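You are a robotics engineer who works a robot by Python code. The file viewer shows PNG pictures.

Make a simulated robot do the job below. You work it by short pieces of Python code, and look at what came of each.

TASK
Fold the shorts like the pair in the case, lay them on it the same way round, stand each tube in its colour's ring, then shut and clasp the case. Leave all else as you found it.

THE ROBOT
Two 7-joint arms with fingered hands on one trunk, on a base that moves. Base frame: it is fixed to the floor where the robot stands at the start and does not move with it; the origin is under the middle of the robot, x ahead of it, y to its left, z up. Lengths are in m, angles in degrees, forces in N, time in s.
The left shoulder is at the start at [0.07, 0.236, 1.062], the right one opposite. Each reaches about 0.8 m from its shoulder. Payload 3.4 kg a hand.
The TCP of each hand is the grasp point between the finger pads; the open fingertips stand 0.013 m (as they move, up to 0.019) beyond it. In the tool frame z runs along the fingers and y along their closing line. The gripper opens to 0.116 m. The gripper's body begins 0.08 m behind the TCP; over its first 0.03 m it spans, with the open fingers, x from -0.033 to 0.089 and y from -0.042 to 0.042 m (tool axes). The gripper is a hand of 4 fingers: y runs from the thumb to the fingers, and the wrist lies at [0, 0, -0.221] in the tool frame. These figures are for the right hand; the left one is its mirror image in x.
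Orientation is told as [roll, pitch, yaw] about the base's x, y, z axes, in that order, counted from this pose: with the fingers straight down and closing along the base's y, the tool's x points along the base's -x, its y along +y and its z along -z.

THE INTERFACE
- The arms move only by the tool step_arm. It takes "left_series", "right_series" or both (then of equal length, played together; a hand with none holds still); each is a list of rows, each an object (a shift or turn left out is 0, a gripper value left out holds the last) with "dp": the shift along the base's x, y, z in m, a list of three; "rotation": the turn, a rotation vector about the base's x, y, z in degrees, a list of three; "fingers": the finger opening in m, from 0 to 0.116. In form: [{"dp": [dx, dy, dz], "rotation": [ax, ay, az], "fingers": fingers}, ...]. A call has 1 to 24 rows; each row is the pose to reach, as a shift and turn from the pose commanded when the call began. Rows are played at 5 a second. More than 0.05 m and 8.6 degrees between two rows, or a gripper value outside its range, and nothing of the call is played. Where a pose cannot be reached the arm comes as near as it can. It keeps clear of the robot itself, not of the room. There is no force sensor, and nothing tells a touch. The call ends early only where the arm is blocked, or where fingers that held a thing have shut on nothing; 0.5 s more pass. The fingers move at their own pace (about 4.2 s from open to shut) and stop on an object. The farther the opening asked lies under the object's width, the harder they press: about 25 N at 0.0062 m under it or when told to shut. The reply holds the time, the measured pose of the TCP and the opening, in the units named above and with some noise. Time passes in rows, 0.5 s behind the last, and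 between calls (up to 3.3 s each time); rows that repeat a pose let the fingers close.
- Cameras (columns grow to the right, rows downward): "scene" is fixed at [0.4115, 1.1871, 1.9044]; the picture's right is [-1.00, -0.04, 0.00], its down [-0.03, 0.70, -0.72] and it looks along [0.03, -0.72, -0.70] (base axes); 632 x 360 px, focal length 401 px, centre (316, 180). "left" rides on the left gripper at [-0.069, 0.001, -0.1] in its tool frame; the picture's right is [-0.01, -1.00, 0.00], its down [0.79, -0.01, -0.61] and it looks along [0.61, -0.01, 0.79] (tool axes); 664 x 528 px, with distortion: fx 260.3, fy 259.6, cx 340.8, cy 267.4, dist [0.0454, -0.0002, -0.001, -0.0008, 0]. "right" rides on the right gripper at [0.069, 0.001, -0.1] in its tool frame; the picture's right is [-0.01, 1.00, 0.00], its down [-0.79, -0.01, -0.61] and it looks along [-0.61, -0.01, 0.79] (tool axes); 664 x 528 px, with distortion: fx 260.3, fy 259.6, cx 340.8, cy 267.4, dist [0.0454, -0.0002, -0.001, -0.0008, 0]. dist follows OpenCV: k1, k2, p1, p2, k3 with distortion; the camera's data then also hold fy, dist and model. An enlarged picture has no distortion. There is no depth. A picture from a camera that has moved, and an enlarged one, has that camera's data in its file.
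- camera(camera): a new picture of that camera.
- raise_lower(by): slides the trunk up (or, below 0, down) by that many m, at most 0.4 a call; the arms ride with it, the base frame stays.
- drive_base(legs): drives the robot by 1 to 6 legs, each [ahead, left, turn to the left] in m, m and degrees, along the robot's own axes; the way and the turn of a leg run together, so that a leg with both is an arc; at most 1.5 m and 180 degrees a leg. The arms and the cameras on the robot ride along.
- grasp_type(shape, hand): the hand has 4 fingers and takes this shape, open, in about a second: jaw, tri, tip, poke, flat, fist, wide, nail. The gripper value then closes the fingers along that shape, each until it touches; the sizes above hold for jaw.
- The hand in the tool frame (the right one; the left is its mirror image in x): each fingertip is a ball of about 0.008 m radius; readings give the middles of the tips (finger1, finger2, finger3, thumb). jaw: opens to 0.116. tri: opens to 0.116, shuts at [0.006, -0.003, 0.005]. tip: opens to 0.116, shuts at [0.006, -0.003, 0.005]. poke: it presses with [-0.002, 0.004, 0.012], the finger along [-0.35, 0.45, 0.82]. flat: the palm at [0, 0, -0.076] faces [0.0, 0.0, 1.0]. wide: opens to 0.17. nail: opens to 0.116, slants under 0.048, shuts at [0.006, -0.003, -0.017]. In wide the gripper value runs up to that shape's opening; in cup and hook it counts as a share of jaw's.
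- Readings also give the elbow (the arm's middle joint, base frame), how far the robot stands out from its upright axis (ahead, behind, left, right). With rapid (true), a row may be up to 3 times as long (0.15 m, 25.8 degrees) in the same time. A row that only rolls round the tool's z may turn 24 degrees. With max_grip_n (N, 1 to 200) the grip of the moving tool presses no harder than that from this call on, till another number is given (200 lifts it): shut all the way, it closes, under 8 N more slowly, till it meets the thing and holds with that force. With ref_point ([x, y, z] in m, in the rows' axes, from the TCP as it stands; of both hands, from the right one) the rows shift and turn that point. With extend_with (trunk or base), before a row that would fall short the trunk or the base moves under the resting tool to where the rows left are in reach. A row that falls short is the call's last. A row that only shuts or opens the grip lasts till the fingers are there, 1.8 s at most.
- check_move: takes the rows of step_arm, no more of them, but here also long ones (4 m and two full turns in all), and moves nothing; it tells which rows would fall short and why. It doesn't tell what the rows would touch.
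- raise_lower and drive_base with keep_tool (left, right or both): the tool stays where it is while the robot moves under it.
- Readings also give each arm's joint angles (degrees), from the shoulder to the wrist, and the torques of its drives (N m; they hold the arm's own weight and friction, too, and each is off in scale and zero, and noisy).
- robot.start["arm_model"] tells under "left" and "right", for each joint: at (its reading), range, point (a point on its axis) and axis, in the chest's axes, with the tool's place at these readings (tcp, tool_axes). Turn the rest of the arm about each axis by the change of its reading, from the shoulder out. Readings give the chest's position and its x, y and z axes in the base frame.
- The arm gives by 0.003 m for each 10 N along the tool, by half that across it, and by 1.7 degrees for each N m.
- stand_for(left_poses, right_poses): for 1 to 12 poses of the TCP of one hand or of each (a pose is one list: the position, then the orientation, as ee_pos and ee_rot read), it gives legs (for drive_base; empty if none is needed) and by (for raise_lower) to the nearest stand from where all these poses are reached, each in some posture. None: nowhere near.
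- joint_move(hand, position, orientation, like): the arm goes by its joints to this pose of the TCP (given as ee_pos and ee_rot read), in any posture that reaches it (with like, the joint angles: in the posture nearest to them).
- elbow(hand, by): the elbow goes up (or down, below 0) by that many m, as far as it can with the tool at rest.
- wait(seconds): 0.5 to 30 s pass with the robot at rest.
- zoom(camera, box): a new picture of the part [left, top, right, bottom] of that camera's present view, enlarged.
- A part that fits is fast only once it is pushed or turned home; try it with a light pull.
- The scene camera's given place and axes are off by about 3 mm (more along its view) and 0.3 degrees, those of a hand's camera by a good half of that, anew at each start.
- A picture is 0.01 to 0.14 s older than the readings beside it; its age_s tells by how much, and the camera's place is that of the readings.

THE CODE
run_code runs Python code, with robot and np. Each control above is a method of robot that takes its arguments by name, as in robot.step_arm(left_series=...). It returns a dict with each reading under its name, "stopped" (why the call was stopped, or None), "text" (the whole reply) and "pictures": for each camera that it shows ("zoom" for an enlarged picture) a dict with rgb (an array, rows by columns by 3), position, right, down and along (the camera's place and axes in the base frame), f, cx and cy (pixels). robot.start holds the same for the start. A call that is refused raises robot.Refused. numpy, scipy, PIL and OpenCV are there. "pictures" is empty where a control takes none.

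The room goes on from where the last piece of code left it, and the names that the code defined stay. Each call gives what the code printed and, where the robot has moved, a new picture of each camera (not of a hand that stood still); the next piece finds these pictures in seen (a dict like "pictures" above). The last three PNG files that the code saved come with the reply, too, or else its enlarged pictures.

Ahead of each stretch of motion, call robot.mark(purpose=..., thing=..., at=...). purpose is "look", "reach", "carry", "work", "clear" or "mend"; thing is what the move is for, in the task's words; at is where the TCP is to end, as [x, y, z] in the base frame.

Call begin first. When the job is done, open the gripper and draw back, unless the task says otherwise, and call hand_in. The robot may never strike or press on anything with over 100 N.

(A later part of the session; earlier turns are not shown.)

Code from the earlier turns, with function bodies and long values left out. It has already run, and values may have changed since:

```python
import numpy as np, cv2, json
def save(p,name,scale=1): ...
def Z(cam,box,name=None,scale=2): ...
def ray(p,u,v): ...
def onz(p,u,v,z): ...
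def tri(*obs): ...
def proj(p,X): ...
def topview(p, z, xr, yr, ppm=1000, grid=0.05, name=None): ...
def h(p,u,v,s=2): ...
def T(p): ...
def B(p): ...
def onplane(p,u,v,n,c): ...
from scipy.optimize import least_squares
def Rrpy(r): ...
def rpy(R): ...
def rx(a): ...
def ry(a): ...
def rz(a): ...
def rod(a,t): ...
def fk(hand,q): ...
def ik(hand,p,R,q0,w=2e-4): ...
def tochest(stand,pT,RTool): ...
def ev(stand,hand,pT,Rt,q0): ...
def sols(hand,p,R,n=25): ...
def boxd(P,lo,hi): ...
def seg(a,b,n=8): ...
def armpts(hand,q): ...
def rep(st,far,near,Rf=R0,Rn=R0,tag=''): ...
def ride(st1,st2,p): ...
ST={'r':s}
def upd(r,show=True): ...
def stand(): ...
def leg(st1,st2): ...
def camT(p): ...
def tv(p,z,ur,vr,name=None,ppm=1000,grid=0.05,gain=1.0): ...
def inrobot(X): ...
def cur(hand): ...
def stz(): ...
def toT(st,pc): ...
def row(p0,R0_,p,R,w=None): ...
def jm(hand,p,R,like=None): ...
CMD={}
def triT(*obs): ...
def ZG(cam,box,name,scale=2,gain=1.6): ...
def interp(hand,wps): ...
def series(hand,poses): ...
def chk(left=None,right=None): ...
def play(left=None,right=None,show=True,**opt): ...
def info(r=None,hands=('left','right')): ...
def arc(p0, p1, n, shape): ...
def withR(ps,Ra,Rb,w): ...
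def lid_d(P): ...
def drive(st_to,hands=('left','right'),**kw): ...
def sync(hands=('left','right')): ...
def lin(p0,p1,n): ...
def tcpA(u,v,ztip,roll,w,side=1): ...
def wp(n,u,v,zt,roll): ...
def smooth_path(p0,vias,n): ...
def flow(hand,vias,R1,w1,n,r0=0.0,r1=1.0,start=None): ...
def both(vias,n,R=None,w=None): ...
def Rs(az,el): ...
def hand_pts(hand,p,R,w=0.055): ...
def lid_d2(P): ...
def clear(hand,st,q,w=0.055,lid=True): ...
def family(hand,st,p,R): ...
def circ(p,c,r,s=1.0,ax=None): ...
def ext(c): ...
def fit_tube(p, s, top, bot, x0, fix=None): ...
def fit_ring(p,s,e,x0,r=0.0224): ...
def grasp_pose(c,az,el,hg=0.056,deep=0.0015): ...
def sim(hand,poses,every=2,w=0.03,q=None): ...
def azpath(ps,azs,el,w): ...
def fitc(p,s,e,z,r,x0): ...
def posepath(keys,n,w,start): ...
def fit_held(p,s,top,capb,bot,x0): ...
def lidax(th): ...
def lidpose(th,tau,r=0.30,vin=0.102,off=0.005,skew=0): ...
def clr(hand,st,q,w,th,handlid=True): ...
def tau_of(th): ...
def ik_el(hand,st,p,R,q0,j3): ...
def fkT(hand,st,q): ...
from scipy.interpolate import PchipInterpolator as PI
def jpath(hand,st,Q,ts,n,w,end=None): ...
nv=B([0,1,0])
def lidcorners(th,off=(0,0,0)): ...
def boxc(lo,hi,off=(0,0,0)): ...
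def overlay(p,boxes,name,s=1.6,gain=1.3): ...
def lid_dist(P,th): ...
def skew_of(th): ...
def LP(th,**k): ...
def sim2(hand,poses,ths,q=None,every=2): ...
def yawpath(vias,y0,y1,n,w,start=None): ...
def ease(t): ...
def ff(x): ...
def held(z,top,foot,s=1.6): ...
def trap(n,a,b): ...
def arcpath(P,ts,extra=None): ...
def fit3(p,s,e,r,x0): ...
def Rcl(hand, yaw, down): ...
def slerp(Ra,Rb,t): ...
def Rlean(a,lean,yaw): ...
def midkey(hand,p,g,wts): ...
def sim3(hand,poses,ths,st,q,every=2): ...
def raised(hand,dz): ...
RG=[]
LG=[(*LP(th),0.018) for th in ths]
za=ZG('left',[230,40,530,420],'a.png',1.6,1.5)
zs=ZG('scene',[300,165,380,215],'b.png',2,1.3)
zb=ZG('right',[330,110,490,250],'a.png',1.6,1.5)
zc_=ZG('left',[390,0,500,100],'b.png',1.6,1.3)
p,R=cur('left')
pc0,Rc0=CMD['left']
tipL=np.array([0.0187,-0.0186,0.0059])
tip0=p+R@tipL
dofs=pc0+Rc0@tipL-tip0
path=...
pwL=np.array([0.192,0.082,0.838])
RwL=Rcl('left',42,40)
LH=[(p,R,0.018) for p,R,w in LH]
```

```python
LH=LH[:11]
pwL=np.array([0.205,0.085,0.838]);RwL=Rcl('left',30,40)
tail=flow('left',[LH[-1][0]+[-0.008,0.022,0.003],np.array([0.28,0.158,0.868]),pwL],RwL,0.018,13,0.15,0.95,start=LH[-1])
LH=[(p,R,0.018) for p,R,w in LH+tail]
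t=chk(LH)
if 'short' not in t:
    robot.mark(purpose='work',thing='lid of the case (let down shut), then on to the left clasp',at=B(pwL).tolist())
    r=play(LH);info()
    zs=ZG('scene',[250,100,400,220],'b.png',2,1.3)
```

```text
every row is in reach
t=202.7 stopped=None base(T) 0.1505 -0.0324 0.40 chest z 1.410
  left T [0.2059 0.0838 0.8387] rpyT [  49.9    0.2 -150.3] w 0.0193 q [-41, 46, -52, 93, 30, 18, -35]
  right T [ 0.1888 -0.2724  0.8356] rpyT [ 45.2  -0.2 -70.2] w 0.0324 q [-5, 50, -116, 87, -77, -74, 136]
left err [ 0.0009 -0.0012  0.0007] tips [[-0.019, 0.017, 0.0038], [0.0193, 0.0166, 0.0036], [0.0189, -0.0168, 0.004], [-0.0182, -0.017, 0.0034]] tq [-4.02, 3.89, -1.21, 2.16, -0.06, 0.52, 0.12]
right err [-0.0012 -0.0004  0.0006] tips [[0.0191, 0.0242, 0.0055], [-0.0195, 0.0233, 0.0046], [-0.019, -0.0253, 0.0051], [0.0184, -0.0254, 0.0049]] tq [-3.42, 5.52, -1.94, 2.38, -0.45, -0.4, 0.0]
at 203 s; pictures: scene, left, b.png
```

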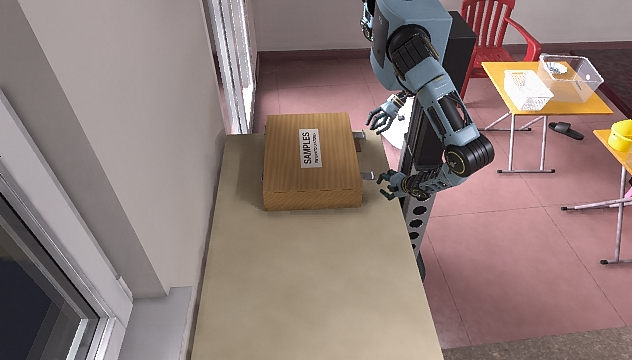

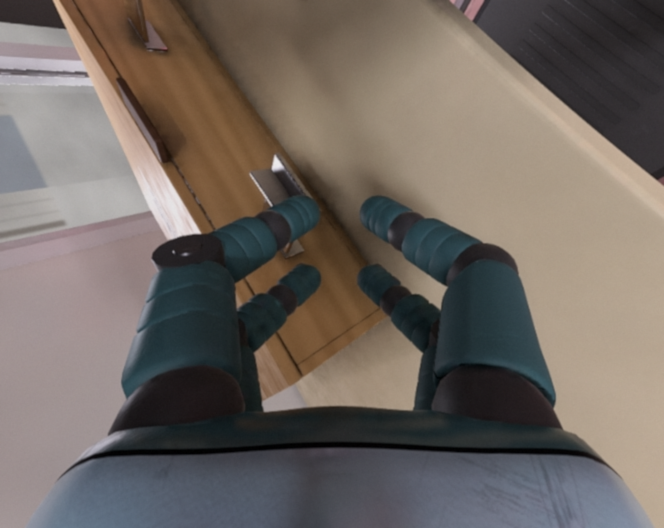

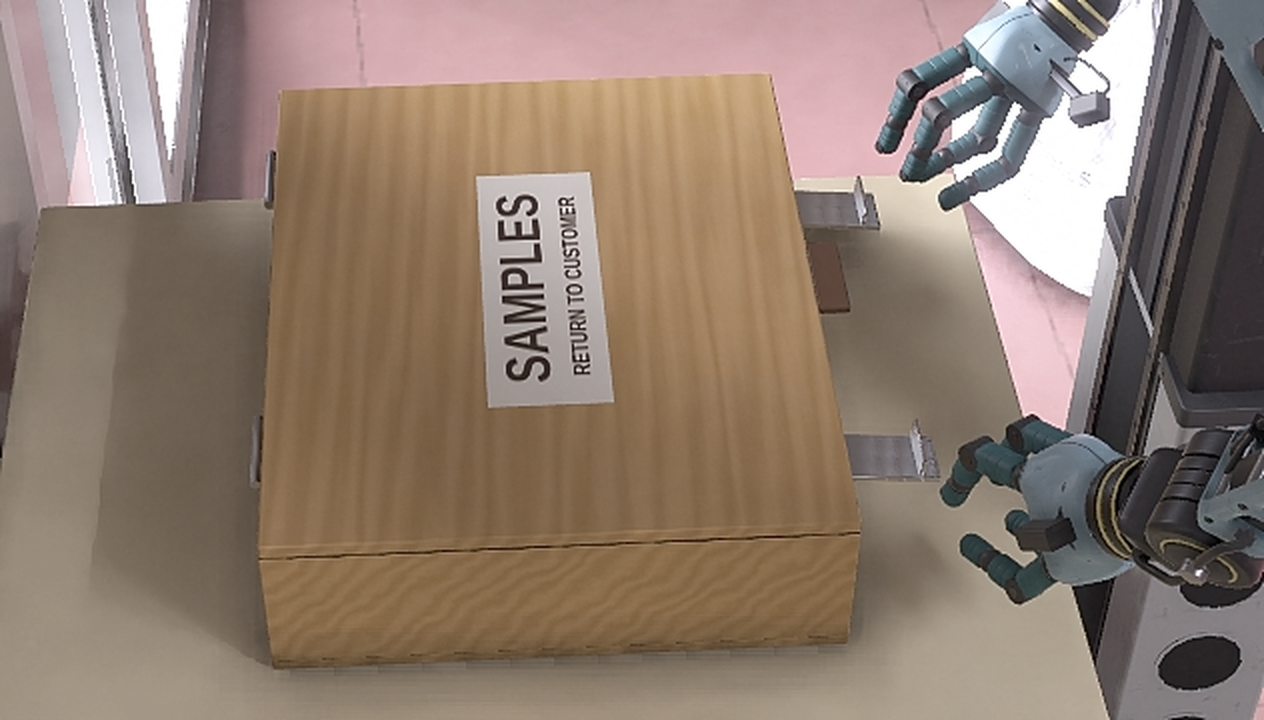

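```python
robot.mark(purpose='reach',thing='clasps of the case',at=B([0.24,-0.24,0.805]).tolist())
r=upd(robot.grasp_type(shape='poke',hand='right'));r=upd(robot.grasp_type(shape='poke',hand='left'));info()
print(r['left_gripper_width'],r['right_gripper_width'],r['left_shape'],r['right_shape'])
zs=ZG('scene',[340,95,420,150],'b.png',2,1.3)
zs2=ZG('scene',[345,160,425,210],'c.png',2,1.3)
```

```text
t=204.3 stopped=None base(T) 0.1505 -0.0324 0.40 chest z 1.410
  left T [0.2061 0.0839 0.8387] rpyT [  49.9    0.2 -150.3] w 0.0193 q [-41, 46, -52, 93, 30, 18, -35]
  right T [ 0.1888 -0.2724  0.8356] rpyT [ 45.2  -0.2 -70.2] w 0.0 q [-5, 50, -116, 87, -77, -74, 136]
t=205.9 stopped=None base(T) 0.1505 -0.0324 0.40 chest z 1.410
  left T [0.2061 0.0839 0.8388] rpyT [  49.9    0.2 -150.3] w 0.0 q [-41, 46, -52, 93, 30, 18, -35]
  right T [ 0.1888 -0.2724  0.8356] rpyT [ 45.2  -0.2 -70.2] w 0.0 q [-5, 50, -116, 87, -77, -74, 136]
left err [ 0.0011 -0.0011  0.0008] tips [[-0.0191, 0.0134, -0.0171], [0.0192, 0.0128, -0.0189], [0.0192, -0.012, -0.0191], [-0.0023, 0.0, 0.0053]] tq [-4.66, 3.59, -1.2, 2.0, -0.09, 0.6, 0.08]
right err [-0.0012 -0.0004  0.0006] tips [[0.0192, 0.0124, -0.0208], [-0.0191, 0.0124, -0.0208], [-0.019, -0.0118, -0.0214], [0.0012, 0.0013, 0.0059]] tq [-3.43, 5.39, -1.99, 2.3, -0.45, -0.41, 0.01]
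0.0 0.0 poke poke
at 206 s; pictures: scene, right, left, b.png, c.png
```

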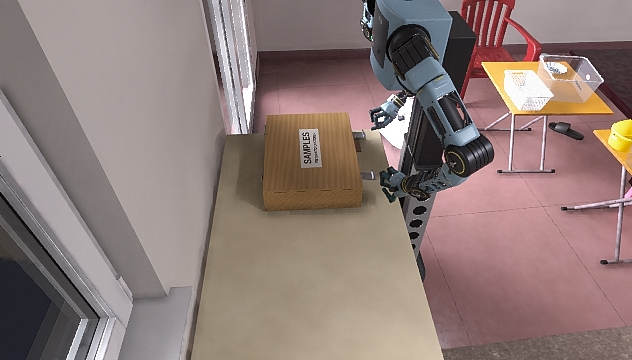

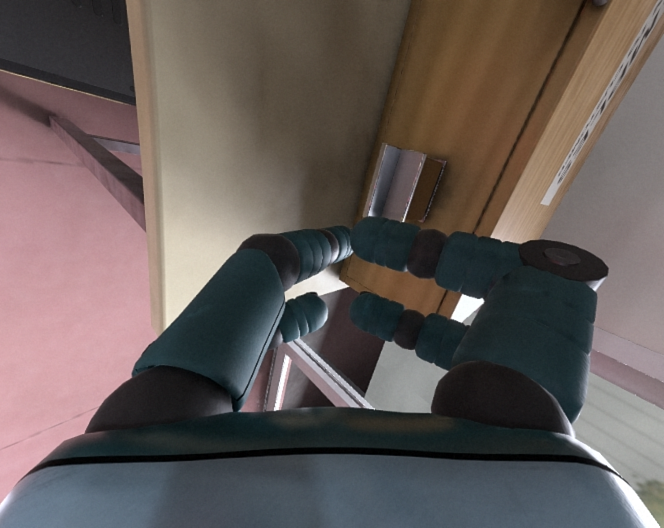

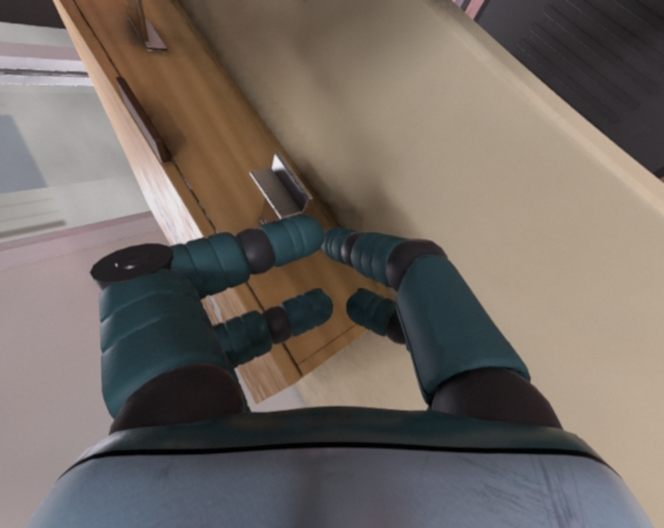

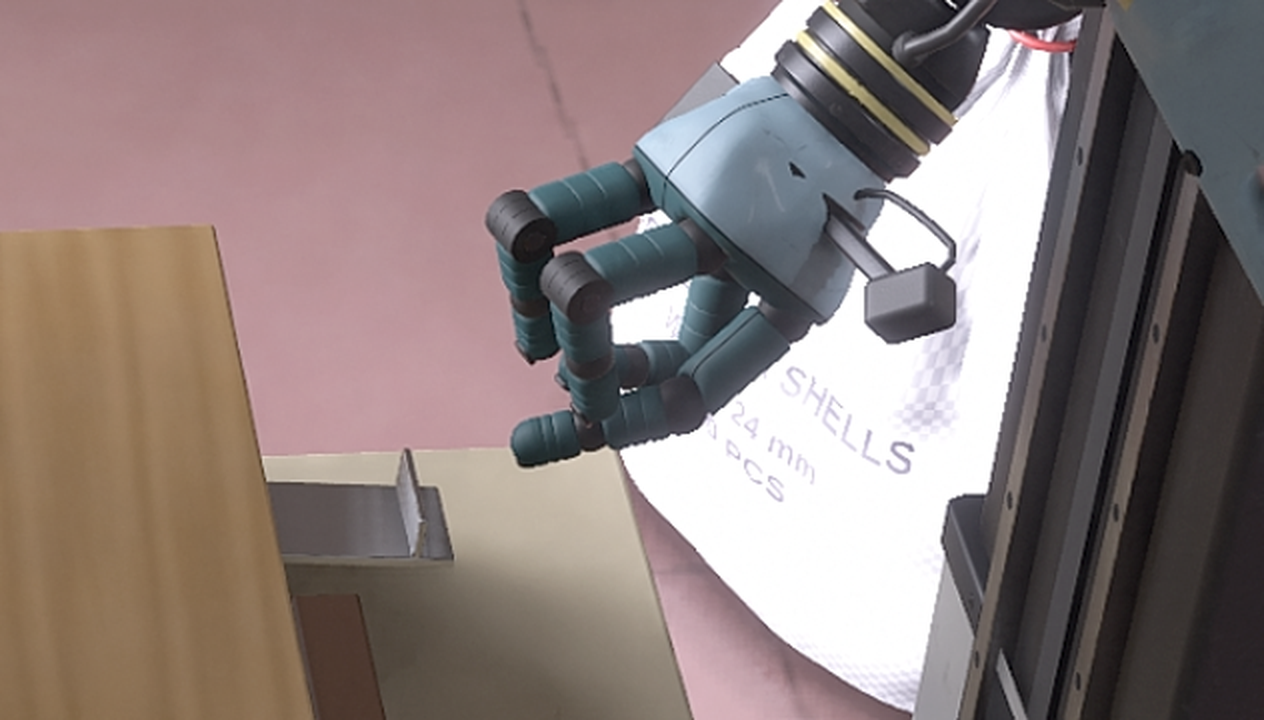

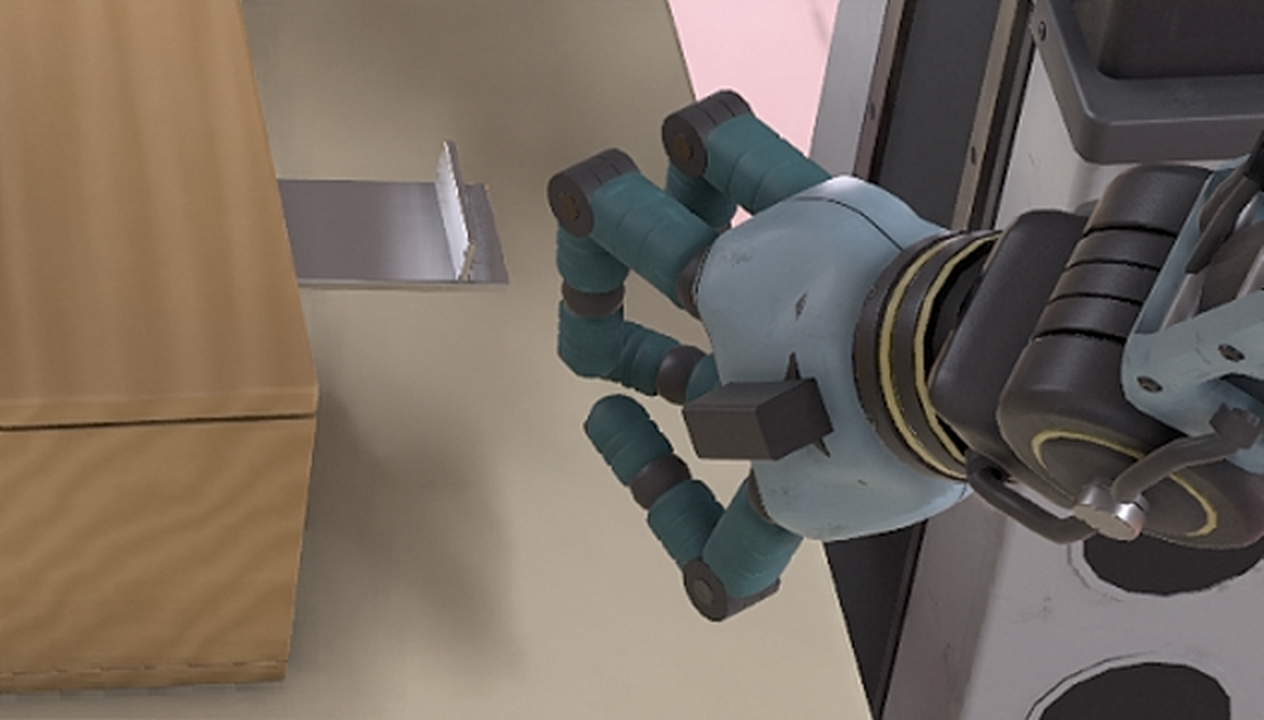

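```python
zcl=ZG('left',[220,135,340,235],'a.png',1.6,1.5)
zcr=ZG('right',[345,125,465,235],'b.png',1.6,1.5)
zcl2=ZG('left',[100,0,220,95],'c.png',1.6,1.5)
```

```text
at 206 s; pictures: a.png, b.png, c.png
```

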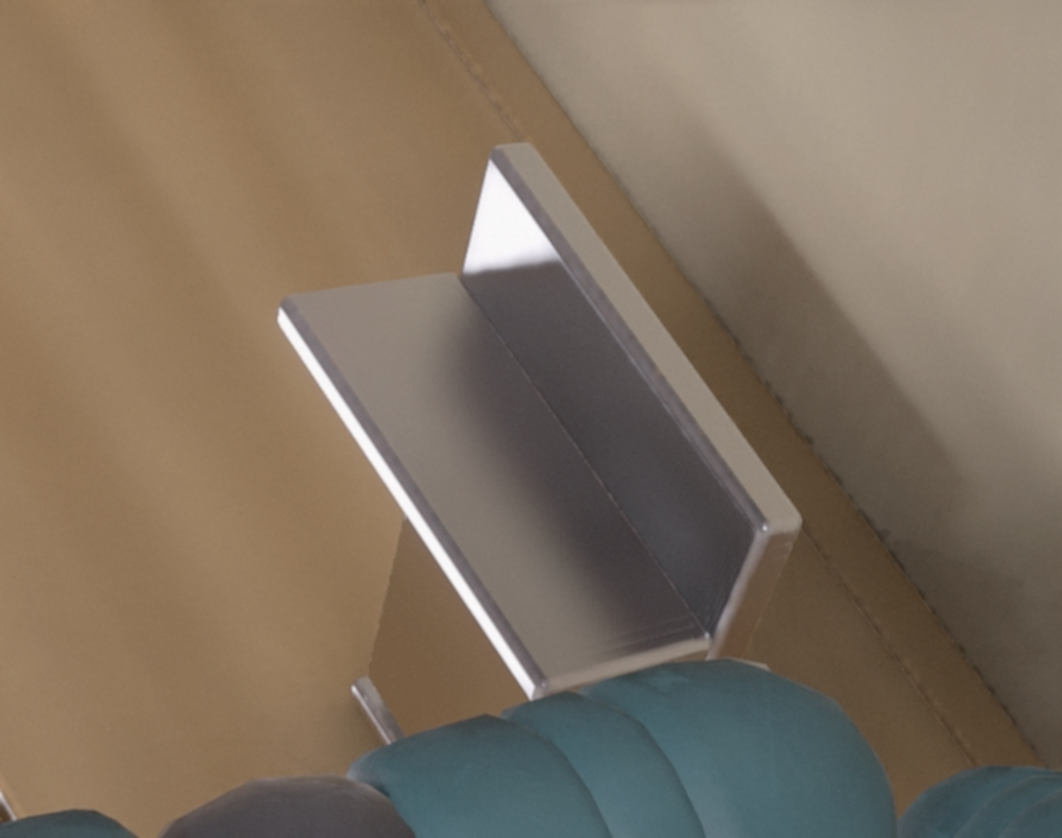

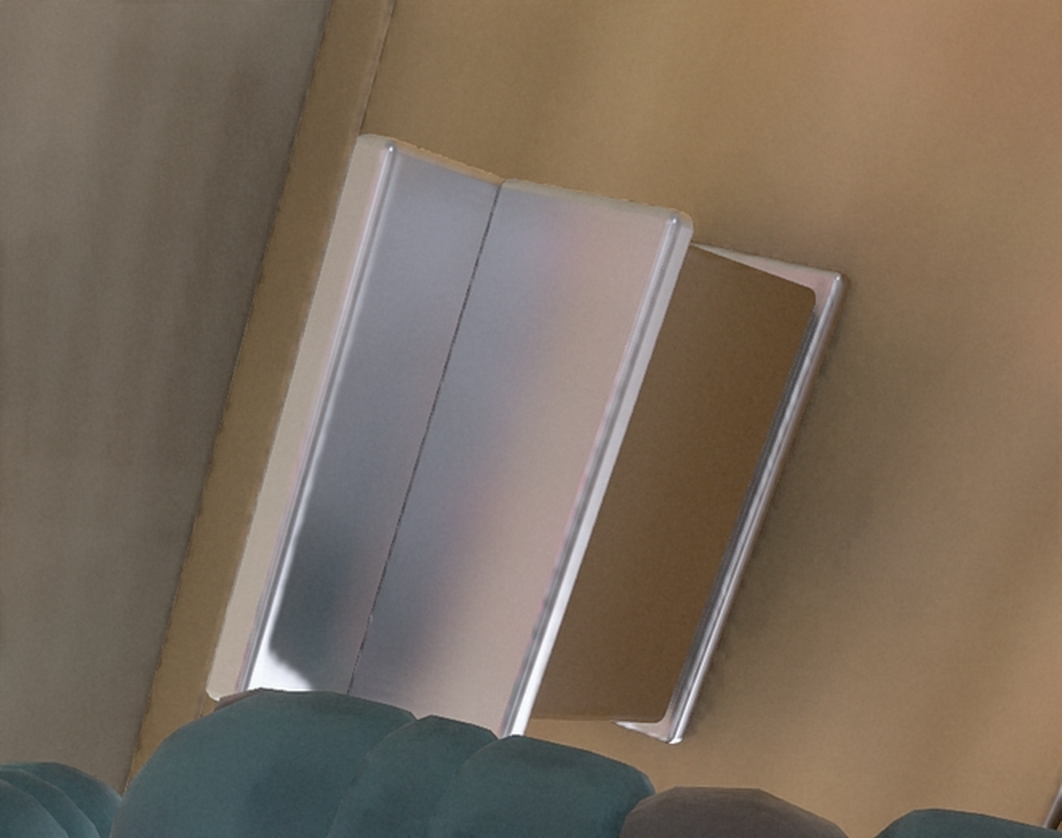

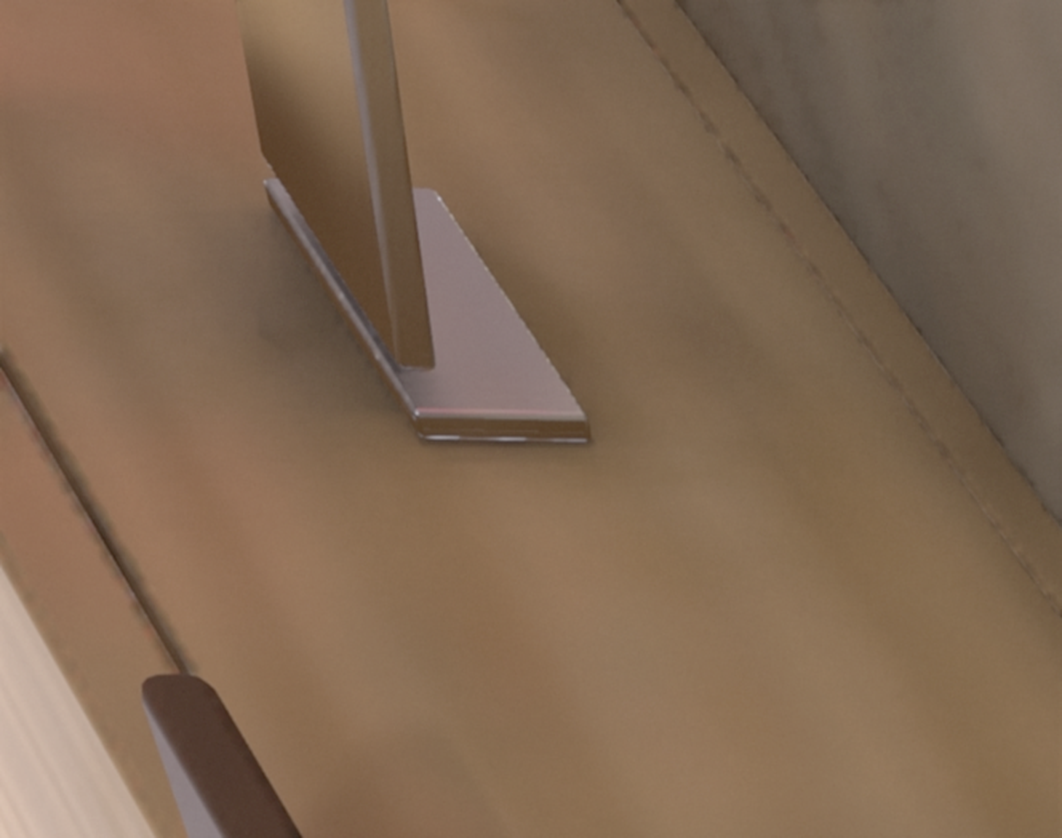

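```python
print('L end top +v',triT(h(zcl,765,527,1.6),h(zs2,508,282)))
print('L end top -v',triT(h(zcl,495,150,1.6),h(zs2,486,184)))
print('L hook top +v',triT(h(zcl,540,690,1.6),h(zs2,471,244)))
print('L hook top -v',triT(h(zcl,285,302,1.6),h(zs2,453,142)))
print('R end top +v',triT(h(zcr,391,146,1.6),h(zs,453,556)))
print('R end top -v',triT(h(zb,270,641,1.6),h(zs,439,487)))
print('R hook top +v',triT(h(zcr,675,217,1.6),h(zs,423,521)))
print('R base plate top +v',triT(h(zcr,839,276,1.6),h(zcl2,417,413,1.6)),' -v',triT(h(zcr,678,738,1.6),h(zcl2,268,183,1.6)))
print('R root top +v',triT(h(zcr,813,289,1.6),h(zcl2,398,368,1.6)))
nu=B([1,0,0])
print('wall foot by right cam',[T(onz(*h(zcr,x,y,1.6),0.76)).round(4) for x,y in((330,5),(135,770))],'left cam',[T(onz(*h(zcl,x,y,1.6),0.76)).round(4) for x,y in((490,3),(1035,750))])
print('L root',T(onplane(*h(zc_,500,567,1.6),nv,0.039)).round(4),T(onplane(*h(zc_,540,572,1.6),nv,0.039)).round(4),T(onplane(*h(zc_,498,632,1.6),nv,0.040)).round(4))
for hand in('left','right'):
    p,R=cur(hand);print(hand,[(p+R@np.array(t)).round(4).tolist() for t in ST['r'][hand+'_fingertips']])
```

```text
L end top +v (array([0.2254, 0.0387, 0.8206]), [0.0024, 0.0024])
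L end top -v (array([0.2248, 0.0015, 0.8216]), [0.0022, 0.0022])
L hook top +v (array([0.2369, 0.039 , 0.8365]), [0.003, 0.003])
L hook top -v (array([0.2354, 0.0015, 0.8378]), [0.0021, 0.0021])
R end top +v (array([ 0.2243, -0.2214,  0.8195]), [0.0006, 0.0006])
R end top -v (array([ 0.2236, -0.2595,  0.8199]), [0.0002, 0.0002])
R hook top +v (array([ 0.2359, -0.2211,  0.8353]), [0.0003, 0.0003])
R base plate top +v (array([ 0.2912, -0.2186,  0.8261]), [0.0021, 0.0021])  -v (array([ 0.2919, -0.2619,  0.8264]), [0.0018, 0.0018])
R root top +v (array([ 0.2876, -0.2204,  0.8262]), [0.0025, 0.0025])
wall foot by right cam [array([ 0.291 , -0.2035,  0.76  ]), array([ 0.2922, -0.2883,  0.76  ])] left cam [array([ 0.2977, -0.0967,  0.76  ]), array([0.297 , 0.0271, 0.76  ])]
L root [0.2892 0.039  0.8286] [0.2891 0.039  0.8254] [0.2926 0.04   0.8282]
left [[0.1873, 0.0783, 0.86], [0.2197, 0.0988, 0.8608], [0.2117, 0.1128, 0.842], [0.2062, 0.0792, 0.8354]]
right [[0.1766, -0.2563, 0.859], [0.1896, -0.2923, 0.8591], [0.1732, -0.2982, 0.8424], [0.1932, -0.2695, 0.8324]]
at 206 s; pictures: none, as the robot has not moved
```

```python
def pnp(z,obs,x0):
    c=camT(z)
    f=lambda x:np.concatenate([((proj(c,x+np.array(m))[0]+.5)*1.6-.5)-np.array(uv) for m,uv in obs])
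    o=least_squares(f,x0);return o.x.round(4),o.fun.round(0)
hw=0.0193
print('R',pnp(zb,[((0,hw,0),(387,203)),((0,-hw,0),(270,641)),((0.0118,hw,0.0158),(613,260))],[0.224,-0.24,0.82]))
print('L',pnp(zcl,[((0,hw,0),(765,527)),((0,-hw,0),(495,150)),((0.0118,hw,0.0158),(540,690)),((0.0118,-hw,0.0158),(285,302))],[0.224,0.02,0.82]))
print('R root',pnp(zcr,[((0,0.02,0),(815,289)),((0,-0.02,0),(662,722))],[0.287,-0.24,0.826]))
print('R base',pnp(zcr,[((0,0.0213,0),(839,276)),((0,-0.0213,0),(678,738))],[0.287,-0.24,0.826]))
TH={'right':np.array([0.0012,0.0013,0.0059]),'left':np.array([-0.0023,0.0,0.0053])}
HC={'right':np.array([0.287,-0.2405,0.823]),'left':np.array([0.289,0.023,0.824])}
def Tpt(hand,phi,rc=0.054,off=0.009):
    t=np.radians(phi);return HC[hand]+rc*np.array([-np.cos(t),0,np.sin(t)])+off*np.array([-np.sin(t),0,-np.cos(t)])
RC_={'right':Rcl('right',75,33),'left':Rcl('left',40,33)}
def clasp_rows(hand,pre):
    p0,Ra=CMD[hand];t0=p0+Ra@TH[hand];R1=RC_[hand]
    P=[t0]+pre+[Tpt(hand,-4.5,0.056,0.0125)]+[Tpt(hand,a,rc) for a,rc in((10,0.055),(30,0.054),(50,0.053),(70,0.052),(82,0.051),(90,0.051))]
    ts=[0,3.5,6,8,10,12,14,16,18,21];f=PI(ts,np.array(P),axis=0);out=[]
    for i in range(1,22):
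        R=slerp(Ra,R1,min(1,i/6));out.append((f(i)-R@TH[hand],R,0.0))
    return out
RI=clasp_rows('right',[np.array([0.203,-0.255,0.813]),np.array([0.217,-0.243,0.8055])])
LI=clasp_rows('left',[np.array([0.213,0.057,0.814]),np.array([0.222,0.034,0.8065])])
def pokepts(hand,p,R):
    sx=1 if hand=='right' else -1;S=[(TH[hand],0.008),(TH[hand]-0.02*np.array([-0.35*sx,0.45,0.82]),0.009),(TH[hand]-0.05*np.array([-0.35*sx,0.45,0.82]),0.012)]
    for x,sy in((0.019*sx,1),(-0.019*sx,1),(-0.019*sx,-1)):
        S+=[((x,sy*0.0125,-0.0195),0.008),((x,sy*0.033,-0.034),0.009),((x,sy*0.054,-0.049),0.012)]
    S+=[((x,y,-0.095),0.018) for x in(-0.018,0.018) for y in(-0.027,0.027)]+[((sx*0.072,0,-0.102),0.02),((-sx*0.048,0,-0.14),0.02)]
    return np.array([p+R@np.array(c) for c,_ in S]),np.array([r for _,r in S])
def clasp_d(hand,P,phi):
    t=np.radians(phi);d=np.array([-np.cos(t),0,np.sin(t)]);n=np.array([np.sin(t),0,np.cos(t)]);X=P-HC[hand]+[0,0.003*(hand=='left'),0];L=np.stack([X@d,X[:,1],X@n],1)
    return np.minimum(boxd(L,np.array([0,-0.02,-0.0015]),np.array([0.064,0.02,0.0015])),boxd(L,np.array([0.049,-0.02,0]),np.array([0.052,0.02,0.018])))
phis=np.interp(range(1,22),[0,8.5,10,12,14,16,18,21],[-4.5,-4.5,10,30,50,70,82,90])
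for hand,S in(('right',RI),('left',LI)):
    for (p,R,w),ph in zip(S,phis):
        P,r_=pokepts(hand,p,R);d=clasp_d(hand,P,ph)-r_
        print(hand,P[0].round(3),'thumb %.4f shaft %.4f others %.4f case %.3f table %.3f column %.3f'%(d[0],d[1],d[3:].min(),(boxd(P,np.array([0.293,-0.35,0.76]),np.array([0.66,0.121,0.871]))-r_).min(),(P[:,2]-r_).min()-0.76,(boxd(P,np.array([-0.1,-0.133,0]),np.array([0.09,0.068,2]))-r_).min()))
t=chk(LI,RI)
```

```text
R (array([ 0.2233, -0.2403,  0.8199]), array([ 2., -0., -3., -1.,  0.,  1.]))
L (array([0.2262, 0.0171, 0.822 ]), array([-3., -1., -3., -5.,  4.,  2.,  3.,  4.]))
R root (array([ 0.2867, -0.2404,  0.8243]), array([ 2.,  1., -2., -1.]))
R base (array([ 0.288 , -0.2402,  0.8256]), array([ 4.,  2., -4., -2.]))
right [ 0.196 -0.265  0.825] thumb 0.0204 shaft 0.0392 others 0.0440 case 0.087 table 0.050 column 0.072
right [ 0.198 -0.261  0.82 ] thumb 0.0170 shaft 0.0357 others 0.0378 case 0.086 table 0.042 column 0.067
right [ 0.201 -0.257  0.815] thumb 0.0141 shaft 0.0325 others 0.0317 case 0.084 table 0.035 column 0.062
right [ 0.205 -0.252  0.811] thumb 0.0111 shaft 0.0291 others 0.0254 case 0.080 table 0.028 column 0.057
right [ 0.211 -0.247  0.807] thumb 0.0077 shaft 0.0243 others 0.0177 case 0.074 table 0.021 column 0.052
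right [ 0.217 -0.243  0.806] thumb 0.0047 shaft 0.0189 others 0.0110 case 0.068 table 0.017 column 0.048
right [ 0.226 -0.241  0.806] thumb 0.0030 shaft 0.0104 others 0.0041 case 0.059 table 0.017 column 0.050
right [ 0.232 -0.24   0.806] thumb 0.0030 shaft 0.0052 others 0.0025 case 0.053 table 0.018 column 0.052
right [ 0.232 -0.24   0.813] thumb 0.0010 shaft 0.0045 others 0.0037 case 0.053 table 0.024 column 0.052
right [ 0.231 -0.24   0.824] thumb -0.0005 shaft 0.0054 others 0.0041 case 0.054 table 0.035 column 0.052
right [ 0.233 -0.24   0.833] thumb -0.0004 shaft 0.0072 others 0.0034 case 0.052 table 0.045 column 0.052
right [ 0.236 -0.24   0.842] thumb -0.0005 shaft 0.0090 others 0.0035 case 0.049 table 0.054 column 0.054
right [ 0.24  -0.24   0.851] thumb -0.0005 shaft 0.0110 others 0.0043 case 0.045 table 0.062 column 0.056
right [ 0.246 -0.24   0.858] thumb -0.0005 shaft 0.0130 others 0.0053 case 0.039 table 0.069 column 0.060
right [ 0.253 -0.24   0.864] thumb -0.0010 shaft 0.0145 others 0.0063 case 0.032 table 0.076 column 0.065
right [ 0.261 -0.24   0.869] thumb -0.0005 shaft 0.0167 others 0.0079 case 0.024 table 0.080 column 0.070
right [ 0.267 -0.24   0.871] thumb -0.0013 shaft 0.0166 others 0.0084 case 0.018 table 0.082 column 0.074
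right [ 0.271 -0.24   0.872] thumb -0.0005 shaft 0.0179 others 0.0100 case 0.014 table 0.084 column 0.077
right [ 0.274 -0.24   0.873] thumb -0.0013 shaft 0.0173 others 0.0101 case 0.011 table 0.085 column 0.080
right [ 0.277 -0.24   0.874] thumb -0.0015 shaft 0.0173 others 0.0107 case 0.009 table 0.085 column 0.082
right [ 0.278 -0.24   0.874] thumb -0.0005 shaft 0.0183 others 0.0121 case 0.007 table 0.086 column 0.083
left [0.207 0.075 0.827] thumb 0.0318 shaft 0.0496 others 0.0520 case 0.065 table 0.047 column 0.023
left [0.209 0.068 0.821] thumb 0.0244 shaft 0.0421 others 0.0448 case 0.063 table 0.040 column 0.016
left [0.212 0.061 0.816] thumb 0.0170 shaft 0.0348 others 0.0374 case 0.062 table 0.033 column 0.008
left [0.214 0.053 0.812] thumb 0.0096 shaft 0.0273 others 0.0298 case 0.059 table 0.027 column 0.001
left [0.218 0.043 0.808] thumb 0.0042 shaft 0.0197 others 0.0203 case 0.057 table 0.022 column -0.002
left [0.222 0.034 0.806] thumb 0.0035 shaft 0.0141 others 0.0117 case 0.054 table 0.019 column 0.001
left [0.229 0.027 0.807] thumb 0.0031 shaft 0.0074 others 0.0032 case 0.047 table 0.019 column 0.008
left [0.234 0.023 0.807] thumb 0.0030 shaft 0.0034 others -0.0003 case 0.042 table 0.019 column 0.013
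left [0.234 0.023 0.814] thumb 0.0010 shaft 0.0025 others -0.0005 case 0.044 table 0.026 column 0.012
left [0.233 0.023 0.825] thumb -0.0005 shaft 0.0034 others -0.0006 case 0.044 table 0.037 column 0.012
left [0.235 0.023 0.834] thumb -0.0004 shaft 0.0052 others 0.0003 case 0.043 table 0.046 column 0.013
left [0.238 0.023 0.843] thumb -0.0005 shaft 0.0070 others 0.0027 case 0.040 table 0.055 column 0.016
left [0.242 0.023 0.852] thumb -0.0005 shaft 0.0090 others 0.0056 case 0.036 table 0.064 column 0.021
left [0.248 0.023 0.859] thumb -0.0005 shaft 0.0109 others 0.0052 case 0.031 table 0.071 column 0.027
left [0.255 0.023 0.865] thumb -0.0010 shaft 0.0123 others 0.0045 case 0.027 table 0.078 column 0.034
left [0.263 0.023 0.87 ] thumb -0.0005 shaft 0.0143 others 0.0039 case 0.022 table 0.082 column 0.042
left [0.269 0.023 0.872] thumb -0.0013 shaft 0.0142 others 0.0041 case 0.016 table 0.084 column 0.047
left [0.273 0.023 0.873] thumb -0.0005 shaft 0.0155 others 0.0042 case 0.012 table 0.086 column 0.052
left [0.276 0.023 0.874] thumb -0.0013 shaft 0.0148 others 0.0047 case 0.009 table 0.086 column 0.055
left [0.279 0.023 0.875] thumb -0.0015 shaft 0.0148 others 0.0051 case 0.007 table 0.087 column 0.057
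left [0.28  0.023 0.875] thumb -0.0005 shaft 0.0159 others 0.0053 case 0.006 table 0.087 column 0.059
left hand would fall short: row 4, 5, 6, 7, 8, 9, 10, 11, 12, 13, 14, 15, 16, 17, 18, 19, 20, 21 (row 4: the arm would meet the robot's body; short by 0.005 m and 1.0 degrees; another posture of the arm reaches the last pose; with extend_with the robot looks for a place from which the rows are in reach)
at 206 s; pictures: scene
```

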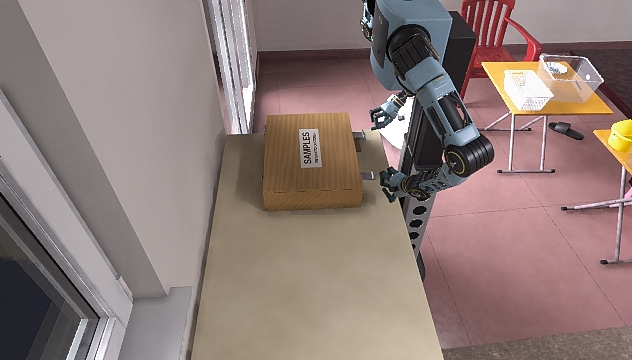

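```python
HC={'right':np.array([0.2868,-0.2403,0.823]),'left':np.array([0.2897,0.0175,0.825])}
def clasp_d(hand,P,phi):
    t=np.radians(phi);d=np.array([-np.cos(t),0,np.sin(t)]);n=np.array([np.sin(t),0,np.cos(t)]);X=P-HC[hand];L=np.stack([X@d,X[:,1],X@n],1)
    return np.minimum(boxd(L,np.array([0,-0.02,-0.0015]),np.array([0.064,0.02,0.0015])),boxd(L,np.array([0.049,-0.02,0]),np.array([0.052,0.02,0.018])))
def clasp_rows(hand,pre,dv,R1,R2):
    p0,Ra=CMD[hand];t0=p0+Ra@TH[hand]
    P=[t0]+pre+[Tpt(hand,-4.5,0.0555,0.0125)+[0,dv,0]]+[Tpt(hand,a,rc)+[0,dv,0] for a,rc in((10,0.055),(30,0.054),(50,0.053),(70,0.052),(82,0.0515),(90,0.051))]
    ts=[0,3.5,6,8,10,12,14,16,18,21];f=PI(ts,np.array(P),axis=0);out=[]
    for i in range(1,22):
        R=slerp(Ra,R1,i/6) if i<=6 else slerp(R1,R2,np.clip((i-10)/8,0,1));out.append((f(i)-R@TH[hand],R,0.0))
    return out
RI=clasp_rows('right',[np.array([0.203,-0.255,0.813]),np.array([0.217,-0.243,0.8055])],0,Rcl('right',75,33),Rcl('right',75,33))
LI=clasp_rows('left',[np.array([0.222,0.060,0.815]),np.array([0.231,0.042,0.8085])],0.0095,Rcl('left',22,33),Rcl('left',42,33))
for hand,S in(('left',LI),):
    for (p,R,w),ph in zip(S,phis):
        P,r_=pokepts(hand,p,R);d=clasp_d(hand,P,ph)-r_
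        print(hand,P[0].round(3),'thumb %.4f shaft %.4f others %.4f case %.3f table %.3f column %.3f'%(d[0],d[1],d[3:].min(),(boxd(P,np.array([0.295,-0.35,0.76]),np.array([0.66,0.121,0.871]))-r_).min(),(P[:,2]-r_).min()-0.76,(boxd(P,np.array([-0.1,-0.133,0]),np.array([0.09,0.068,2]))-r_).min()))
sim2('left',LI,[0]*21,every=3);sim2('right',RI,[0]*21,every=3)
t=chk(LI,RI)
```

```text
left [0.21  0.075 0.828] thumb 0.0331 shaft 0.0506 others 0.0529 case 0.062 table 0.048 column 0.031
left [0.215 0.069 0.822] thumb 0.0255 shaft 0.0427 others 0.0449 case 0.057 table 0.040 column 0.031
left [0.22  0.063 0.817] thumb 0.0185 shaft 0.0353 others 0.0365 case 0.052 table 0.034 column 0.032
left [0.224 0.057 0.813] thumb 0.0120 shaft 0.0279 others 0.0286 case 0.048 table 0.029 column 0.032
left [0.228 0.049 0.81 ] thumb 0.0067 shaft 0.0206 others 0.0207 case 0.043 table 0.024 column 0.032
left [0.231 0.042 0.808] thumb 0.0033 shaft 0.0137 others 0.0141 case 0.040 table 0.021 column 0.033
left [0.234 0.033 0.808] thumb 0.0028 shaft 0.0054 others 0.0087 case 0.037 table 0.021 column 0.031
left [0.235 0.027 0.808] thumb 0.0030 shaft 0.0017 others 0.0056 case 0.035 table 0.020 column 0.030
left [0.235 0.027 0.815] thumb 0.0011 shaft 0.0009 others 0.0054 case 0.037 table 0.027 column 0.029
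left [0.234 0.027 0.826] thumb -0.0005 shaft 0.0015 others 0.0032 case 0.038 table 0.038 column 0.028
left [0.235 0.027 0.835] thumb -0.0004 shaft 0.0034 others 0.0031 case 0.038 table 0.047 column 0.026
left [0.238 0.027 0.844] thumb -0.0005 shaft 0.0054 others 0.0040 case 0.036 table 0.056 column 0.026
left [0.243 0.027 0.853] thumb -0.0005 shaft 0.0076 others 0.0066 case 0.033 table 0.065 column 0.028
left [0.249 0.027 0.86 ] thumb -0.0005 shaft 0.0098 others 0.0098 case 0.030 table 0.072 column 0.032
left [0.256 0.027 0.866] thumb -0.0010 shaft 0.0115 others 0.0093 case 0.027 table 0.078 column 0.038
left [0.263 0.027 0.871] thumb -0.0005 shaft 0.0138 others 0.0085 case 0.023 table 0.083 column 0.044
left [0.269 0.027 0.873] thumb -0.0013 shaft 0.0141 others 0.0090 case 0.018 table 0.086 column 0.048
left [0.274 0.027 0.875] thumb -0.0005 shaft 0.0158 others 0.0095 case 0.014 table 0.087 column 0.052
left [0.277 0.027 0.875] thumb -0.0013 shaft 0.0152 others 0.0097 case 0.011 table 0.088 column 0.055
left [0.279 0.027 0.876] thumb -0.0015 shaft 0.0151 others 0.0099 case 0.008 table 0.088 column 0.057
left [0.281 0.027 0.876] thumb -0.0005 shaft 0.0162 others 0.0099 case 0.007 table 0.088 column 0.059
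3 0 [0.22  0.068 0.82 ] [-29  45 -62  85  25  22 -26] 0.0000 {'case': 0.043, 'lidH': 0.046, 'lidA': 0.151, 'wall': 0.593, 'el': [0.13, 0.38, 1.22]}
6 0 [0.231 0.047 0.811] [-20  42 -70  79  21  25 -21] 0.0000 {'case': 0.032, 'lidH': 0.036, 'lidA': 0.124, 'wall': 0.593, 'el': [0.15, 0.37, 1.2]}
9 0 [0.235 0.032 0.818] [-21  41 -69  82  22  22 -22] 0.0000 {'case': 0.028, 'lidH': 0.032, 'lidA': 0.115, 'wall': 0.593, 'el': [0.15, 0.36, 1.2]}
12 0 [0.238 0.032 0.847] [-30  43 -59  91  25  19 -28] 0.0000 {'case': 0.025, 'lidH': 0.026, 'lidA': 0.135, 'wall': 0.593, 'el': [0.12, 0.37, 1.22]}
15 0 [0.255 0.032 0.869] [-40  41 -49  97  29  17 -34] 0.0000 {'case': 0.012, 'lidH': 0.007, 'lidA': 0.145, 'wall': 0.58, 'el': [0.09, 0.36, 1.23]}
18 0 [0.272 0.032 0.878] [-46  35 -42  99  32  16 -38] 0.0000 {'case': 0.001, 'lidH': -0.003, 'lidA': 0.148, 'wall': 0.564, 'el': [0.06, 0.35, 1.23]}
21 0 [0.279 0.032 0.879] [-46  35 -41 100  32  15 -38] 0.0000 {'case': -0.001, 'lidH': -0.009, 'lidA': 0.143, 'wall': 0.557, 'el': [0.06, 0.35, 1.23]}
3 0 [ 0.196 -0.26   0.818] [  -8   42 -114   75  -79  -78  142] 0.0000 {'case': 0.073, 'lidH': 0.08, 'lidA': 0.216, 'wall': 0.59, 'el': [0.18, -0.43, 1.19]}
6 0 [ 0.212 -0.246  0.808] [  -9   35 -112   65  -80  -82  146] 0.0000 {'case': 0.059, 'lidH': 0.072, 'lidA': 0.204, 'wall': 0.59, 'el': [0.17, -0.4, 1.18]}
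9 0 [ 0.227 -0.243  0.815] [  -7   38 -112   70  -79  -81  144] 0.0000 {'case': 0.044, 'lidH': 0.055, 'lidA': 0.196, 'wall': 0.59, 'el': [0.18, -0.41, 1.18]}
12 0 [ 0.23  -0.243  0.844] [  -6   43 -112   81  -80  -82  139] 0.0000 {'case': 0.04, 'lidH': 0.042, 'lidA': 0.205, 'wall': 0.59, 'el': [0.19, -0.44, 1.19]}
15 0 [ 0.248 -0.243  0.866] [  -3   48 -112   90  -80  -81  135] 0.0000 {'case': 0.024, 'lidH': 0.022, 'lidA': 0.201, 'wall': 0.59, 'el': [0.2, -0.45, 1.21]}
18 0 [ 0.266 -0.243  0.875] [  -1   51 -112   94  -79  -80  133] 0.0000 {'case': 0.014, 'lidH': 0.006, 'lidA': 0.19, 'wall': 0.577, 'el': [0.21, -0.46, 1.22]}
21 0 [ 0.273 -0.243  0.876] [  -1   51 -112   95  -79  -79  133] 0.0000 {'case': 0.008, 'lidH': 0.001, 'lidA': 0.185, 'wall': 0.57, 'el': [0.21, -0.47, 1.22]}
every row is in reach
at 206 s; pictures: scene
```

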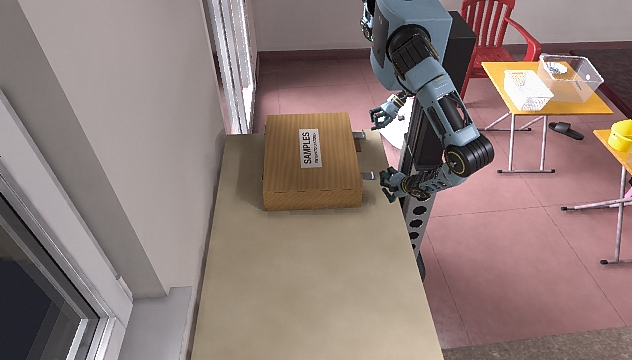

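```python
_series=series
def series(hand,poses):
    out=_series(hand,poses)
    if ST['r'][hand+'_shape']=='poke':
        for o in out: o.pop('fingers',None)
    return out
robot.mark(purpose='work',thing='clasps of the case',at=B(RI[-1][0]).tolist())
r=play(LI,RI);info()
zs=ZG('scene',[335,105,395,145],'b.png',2,1.3)
zs2=ZG('scene',[340,150,400,190],'c.png',2,1.3)
```

```text
t=211.4 stopped=None base(T) 0.1505 -0.0324 0.40 chest z 1.410
  left T [0.2761 0.0305 0.8801] rpyT [  56.8   -0.2 -138.3] w 0.0 q [-46, 35, -41, 100, 31, 14, -38]
  right T [ 0.2728 -0.2427  0.8766] rpyT [ 57.1  -0.2 -75.2] w 0.0 q [-1, 51, -112, 95, -79, -79, 133]
left err [-0.0033 -0.0014  0.0012] tips [[-0.0177, 0.0133, -0.0197], [0.0192, 0.0128, -0.0213], [0.0188, -0.0128, -0.0216], [-0.0017, 0.0002, 0.0071]] tq [0.36, -0.06, 2.4, 4.01, 0.06, 2.11, 0.03]
right err [0.0001 0.0002 0.0005] tips [[0.0192, 0.0124, -0.0208], [-0.0191, 0.0124, -0.0208], [-0.019, -0.0118, -0.0214], [0.0016, -0.0004, 0.006]] tq [-1.52, 5.05, -0.99, 2.98, -0.53, -0.39, 0.0]
at 211 s; pictures: scene, right, left, b.png, c.png
```

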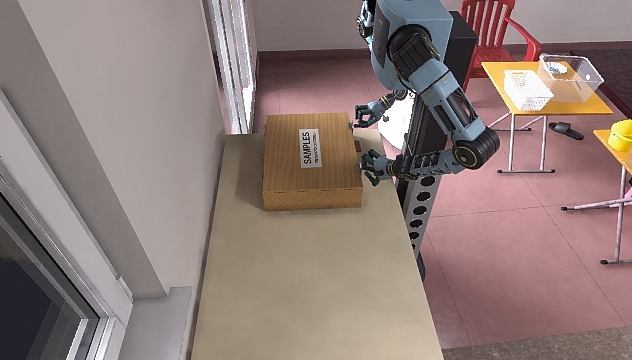

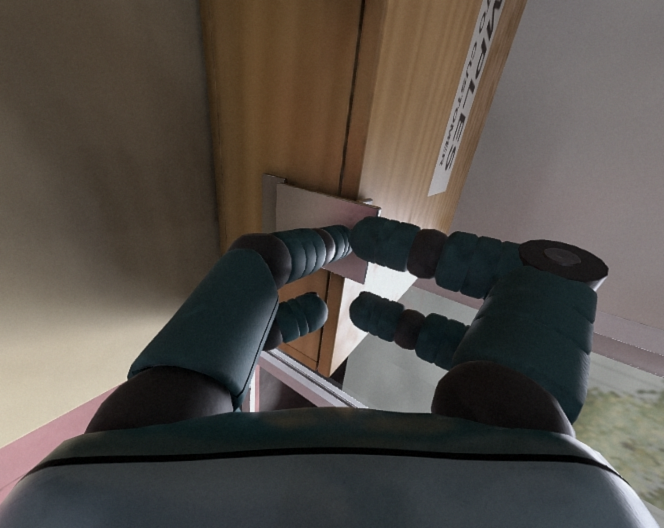

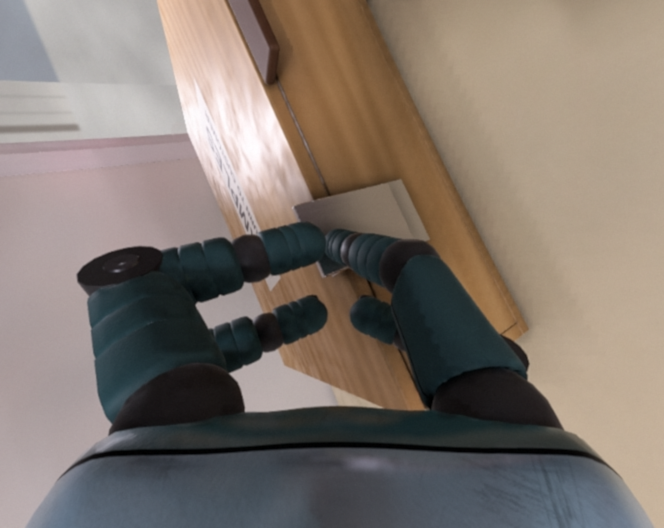

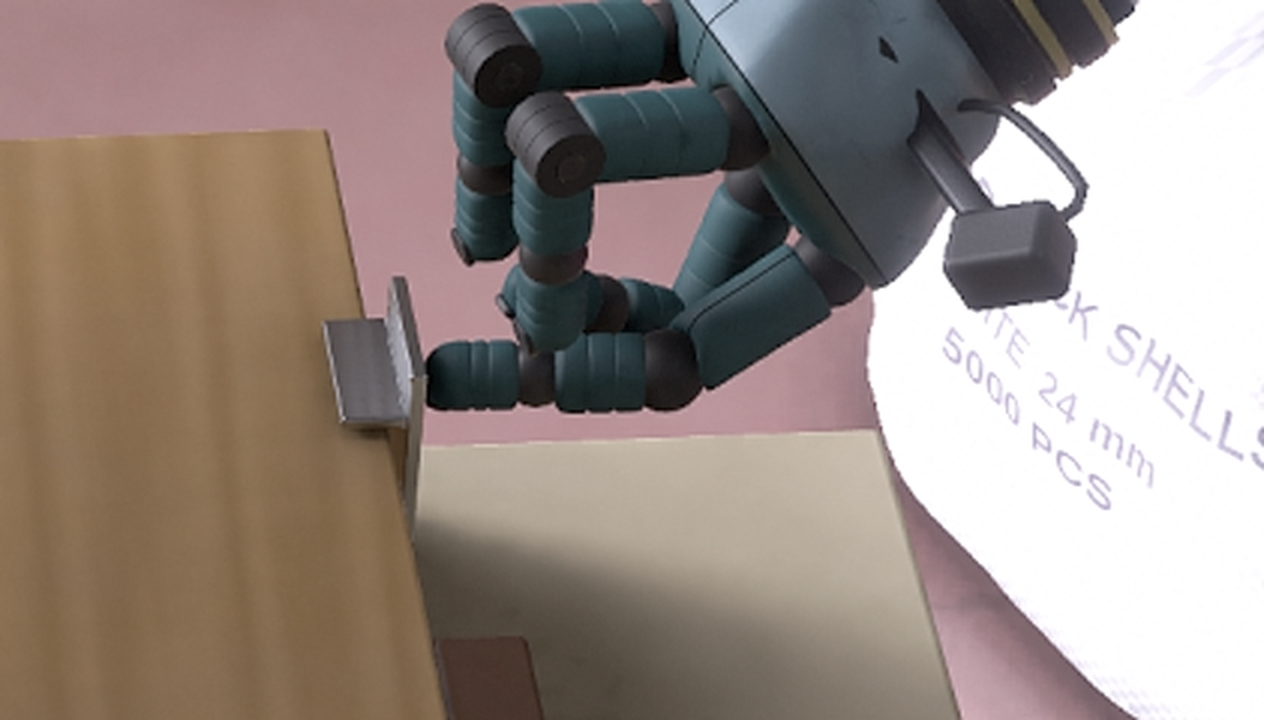

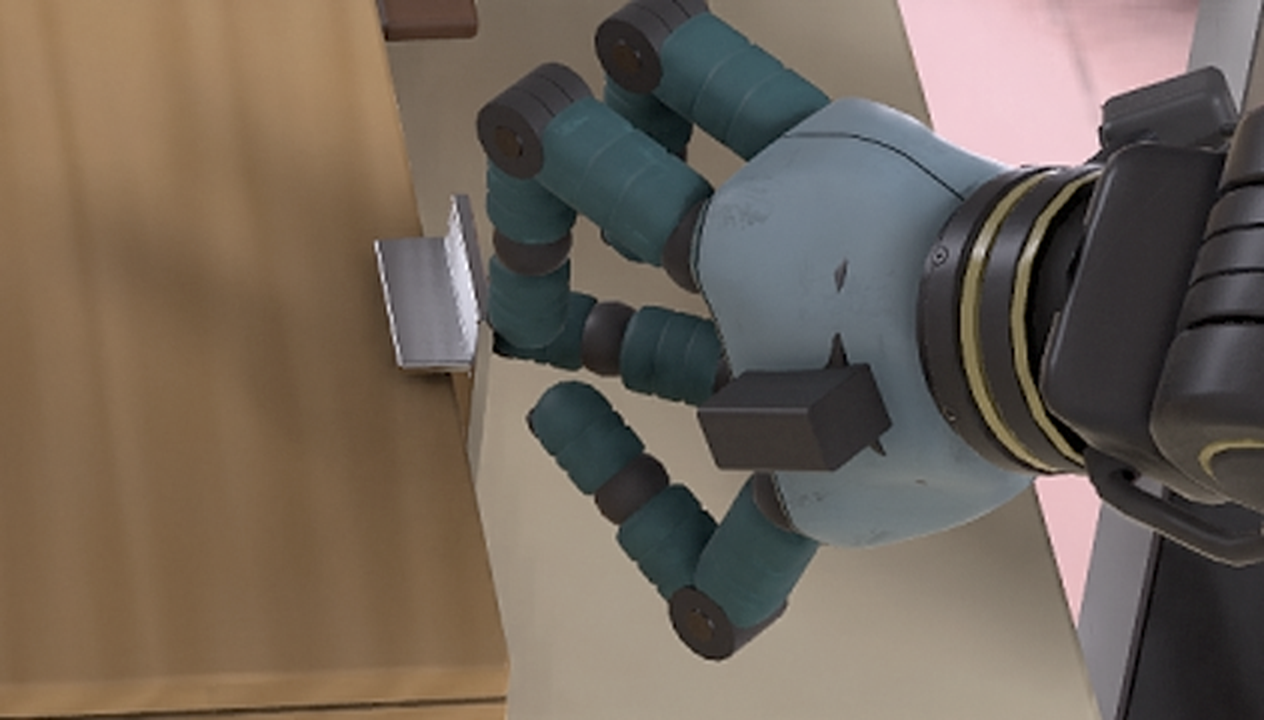

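```python
pl0,Rl0=CMD['left'];pr0,Rr0=CMD['right']
LJ=flow('left',[pl0+[-0.018,0.008,0.003],np.array([0.225,0.125,0.955])],Rcl('left',25,42),0.0,9,0.15,1)
RJ=[(pr0+[d,0,0],Rr0,0.0) for d in(0.0005,0.001,0.0015,0.002,0.0025,0.003,0.0032,0.0034,0.0035)]
t=chk(LJ,RJ)
if 'short' not in t:
    robot.mark(purpose='work',thing='right clasp of the case (pressed home)',at=B(RJ[-1][0]).tolist())
    r=play(LJ,RJ);info()
    zs_b=ZG('scene',[335,105,395,145],'b.png',2,1.3)
    zs2_b=ZG('scene',[340,150,400,190],'c.png',2,1.3)
```

```text
every row is in reach
t=213.8 stopped=None base(T) 0.1505 -0.0325 0.40 chest z 1.409
  left T [0.2251 0.1242 0.9553] rpyT [  48.     0.2 -154.9] w 0.0 q [-66, 70, -30, 125, 61, 12, -62]
  right T [ 0.2751 -0.243   0.8766] rpyT [ 56.9  -0.2 -75.1] w 0.0 q [0, 52, -112, 95, -79, -79, 133]
left err [ 0.0001 -0.0008  0.0003] tips [[-0.0177, 0.0133, -0.0197], [0.0192, 0.0128, -0.0213], [0.0188, -0.0128, -0.0216], [-0.0013, 0.0008, 0.0067]] tq [-3.1, 3.15, -1.04, 2.54, -0.09, 0.4, 0.09]
right err [-0.001  -0.0001  0.0005] tips [[0.0192, 0.0124, -0.0208], [-0.0191, 0.0124, -0.0208], [-0.019, -0.0118, -0.0214], [0.0016, -0.0004, 0.006]] tq [0.32, 4.93, 0.69, 2.9, -0.78, -0.87, -0.01]
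at 214 s; pictures: scene, left, b.png, c.png
```

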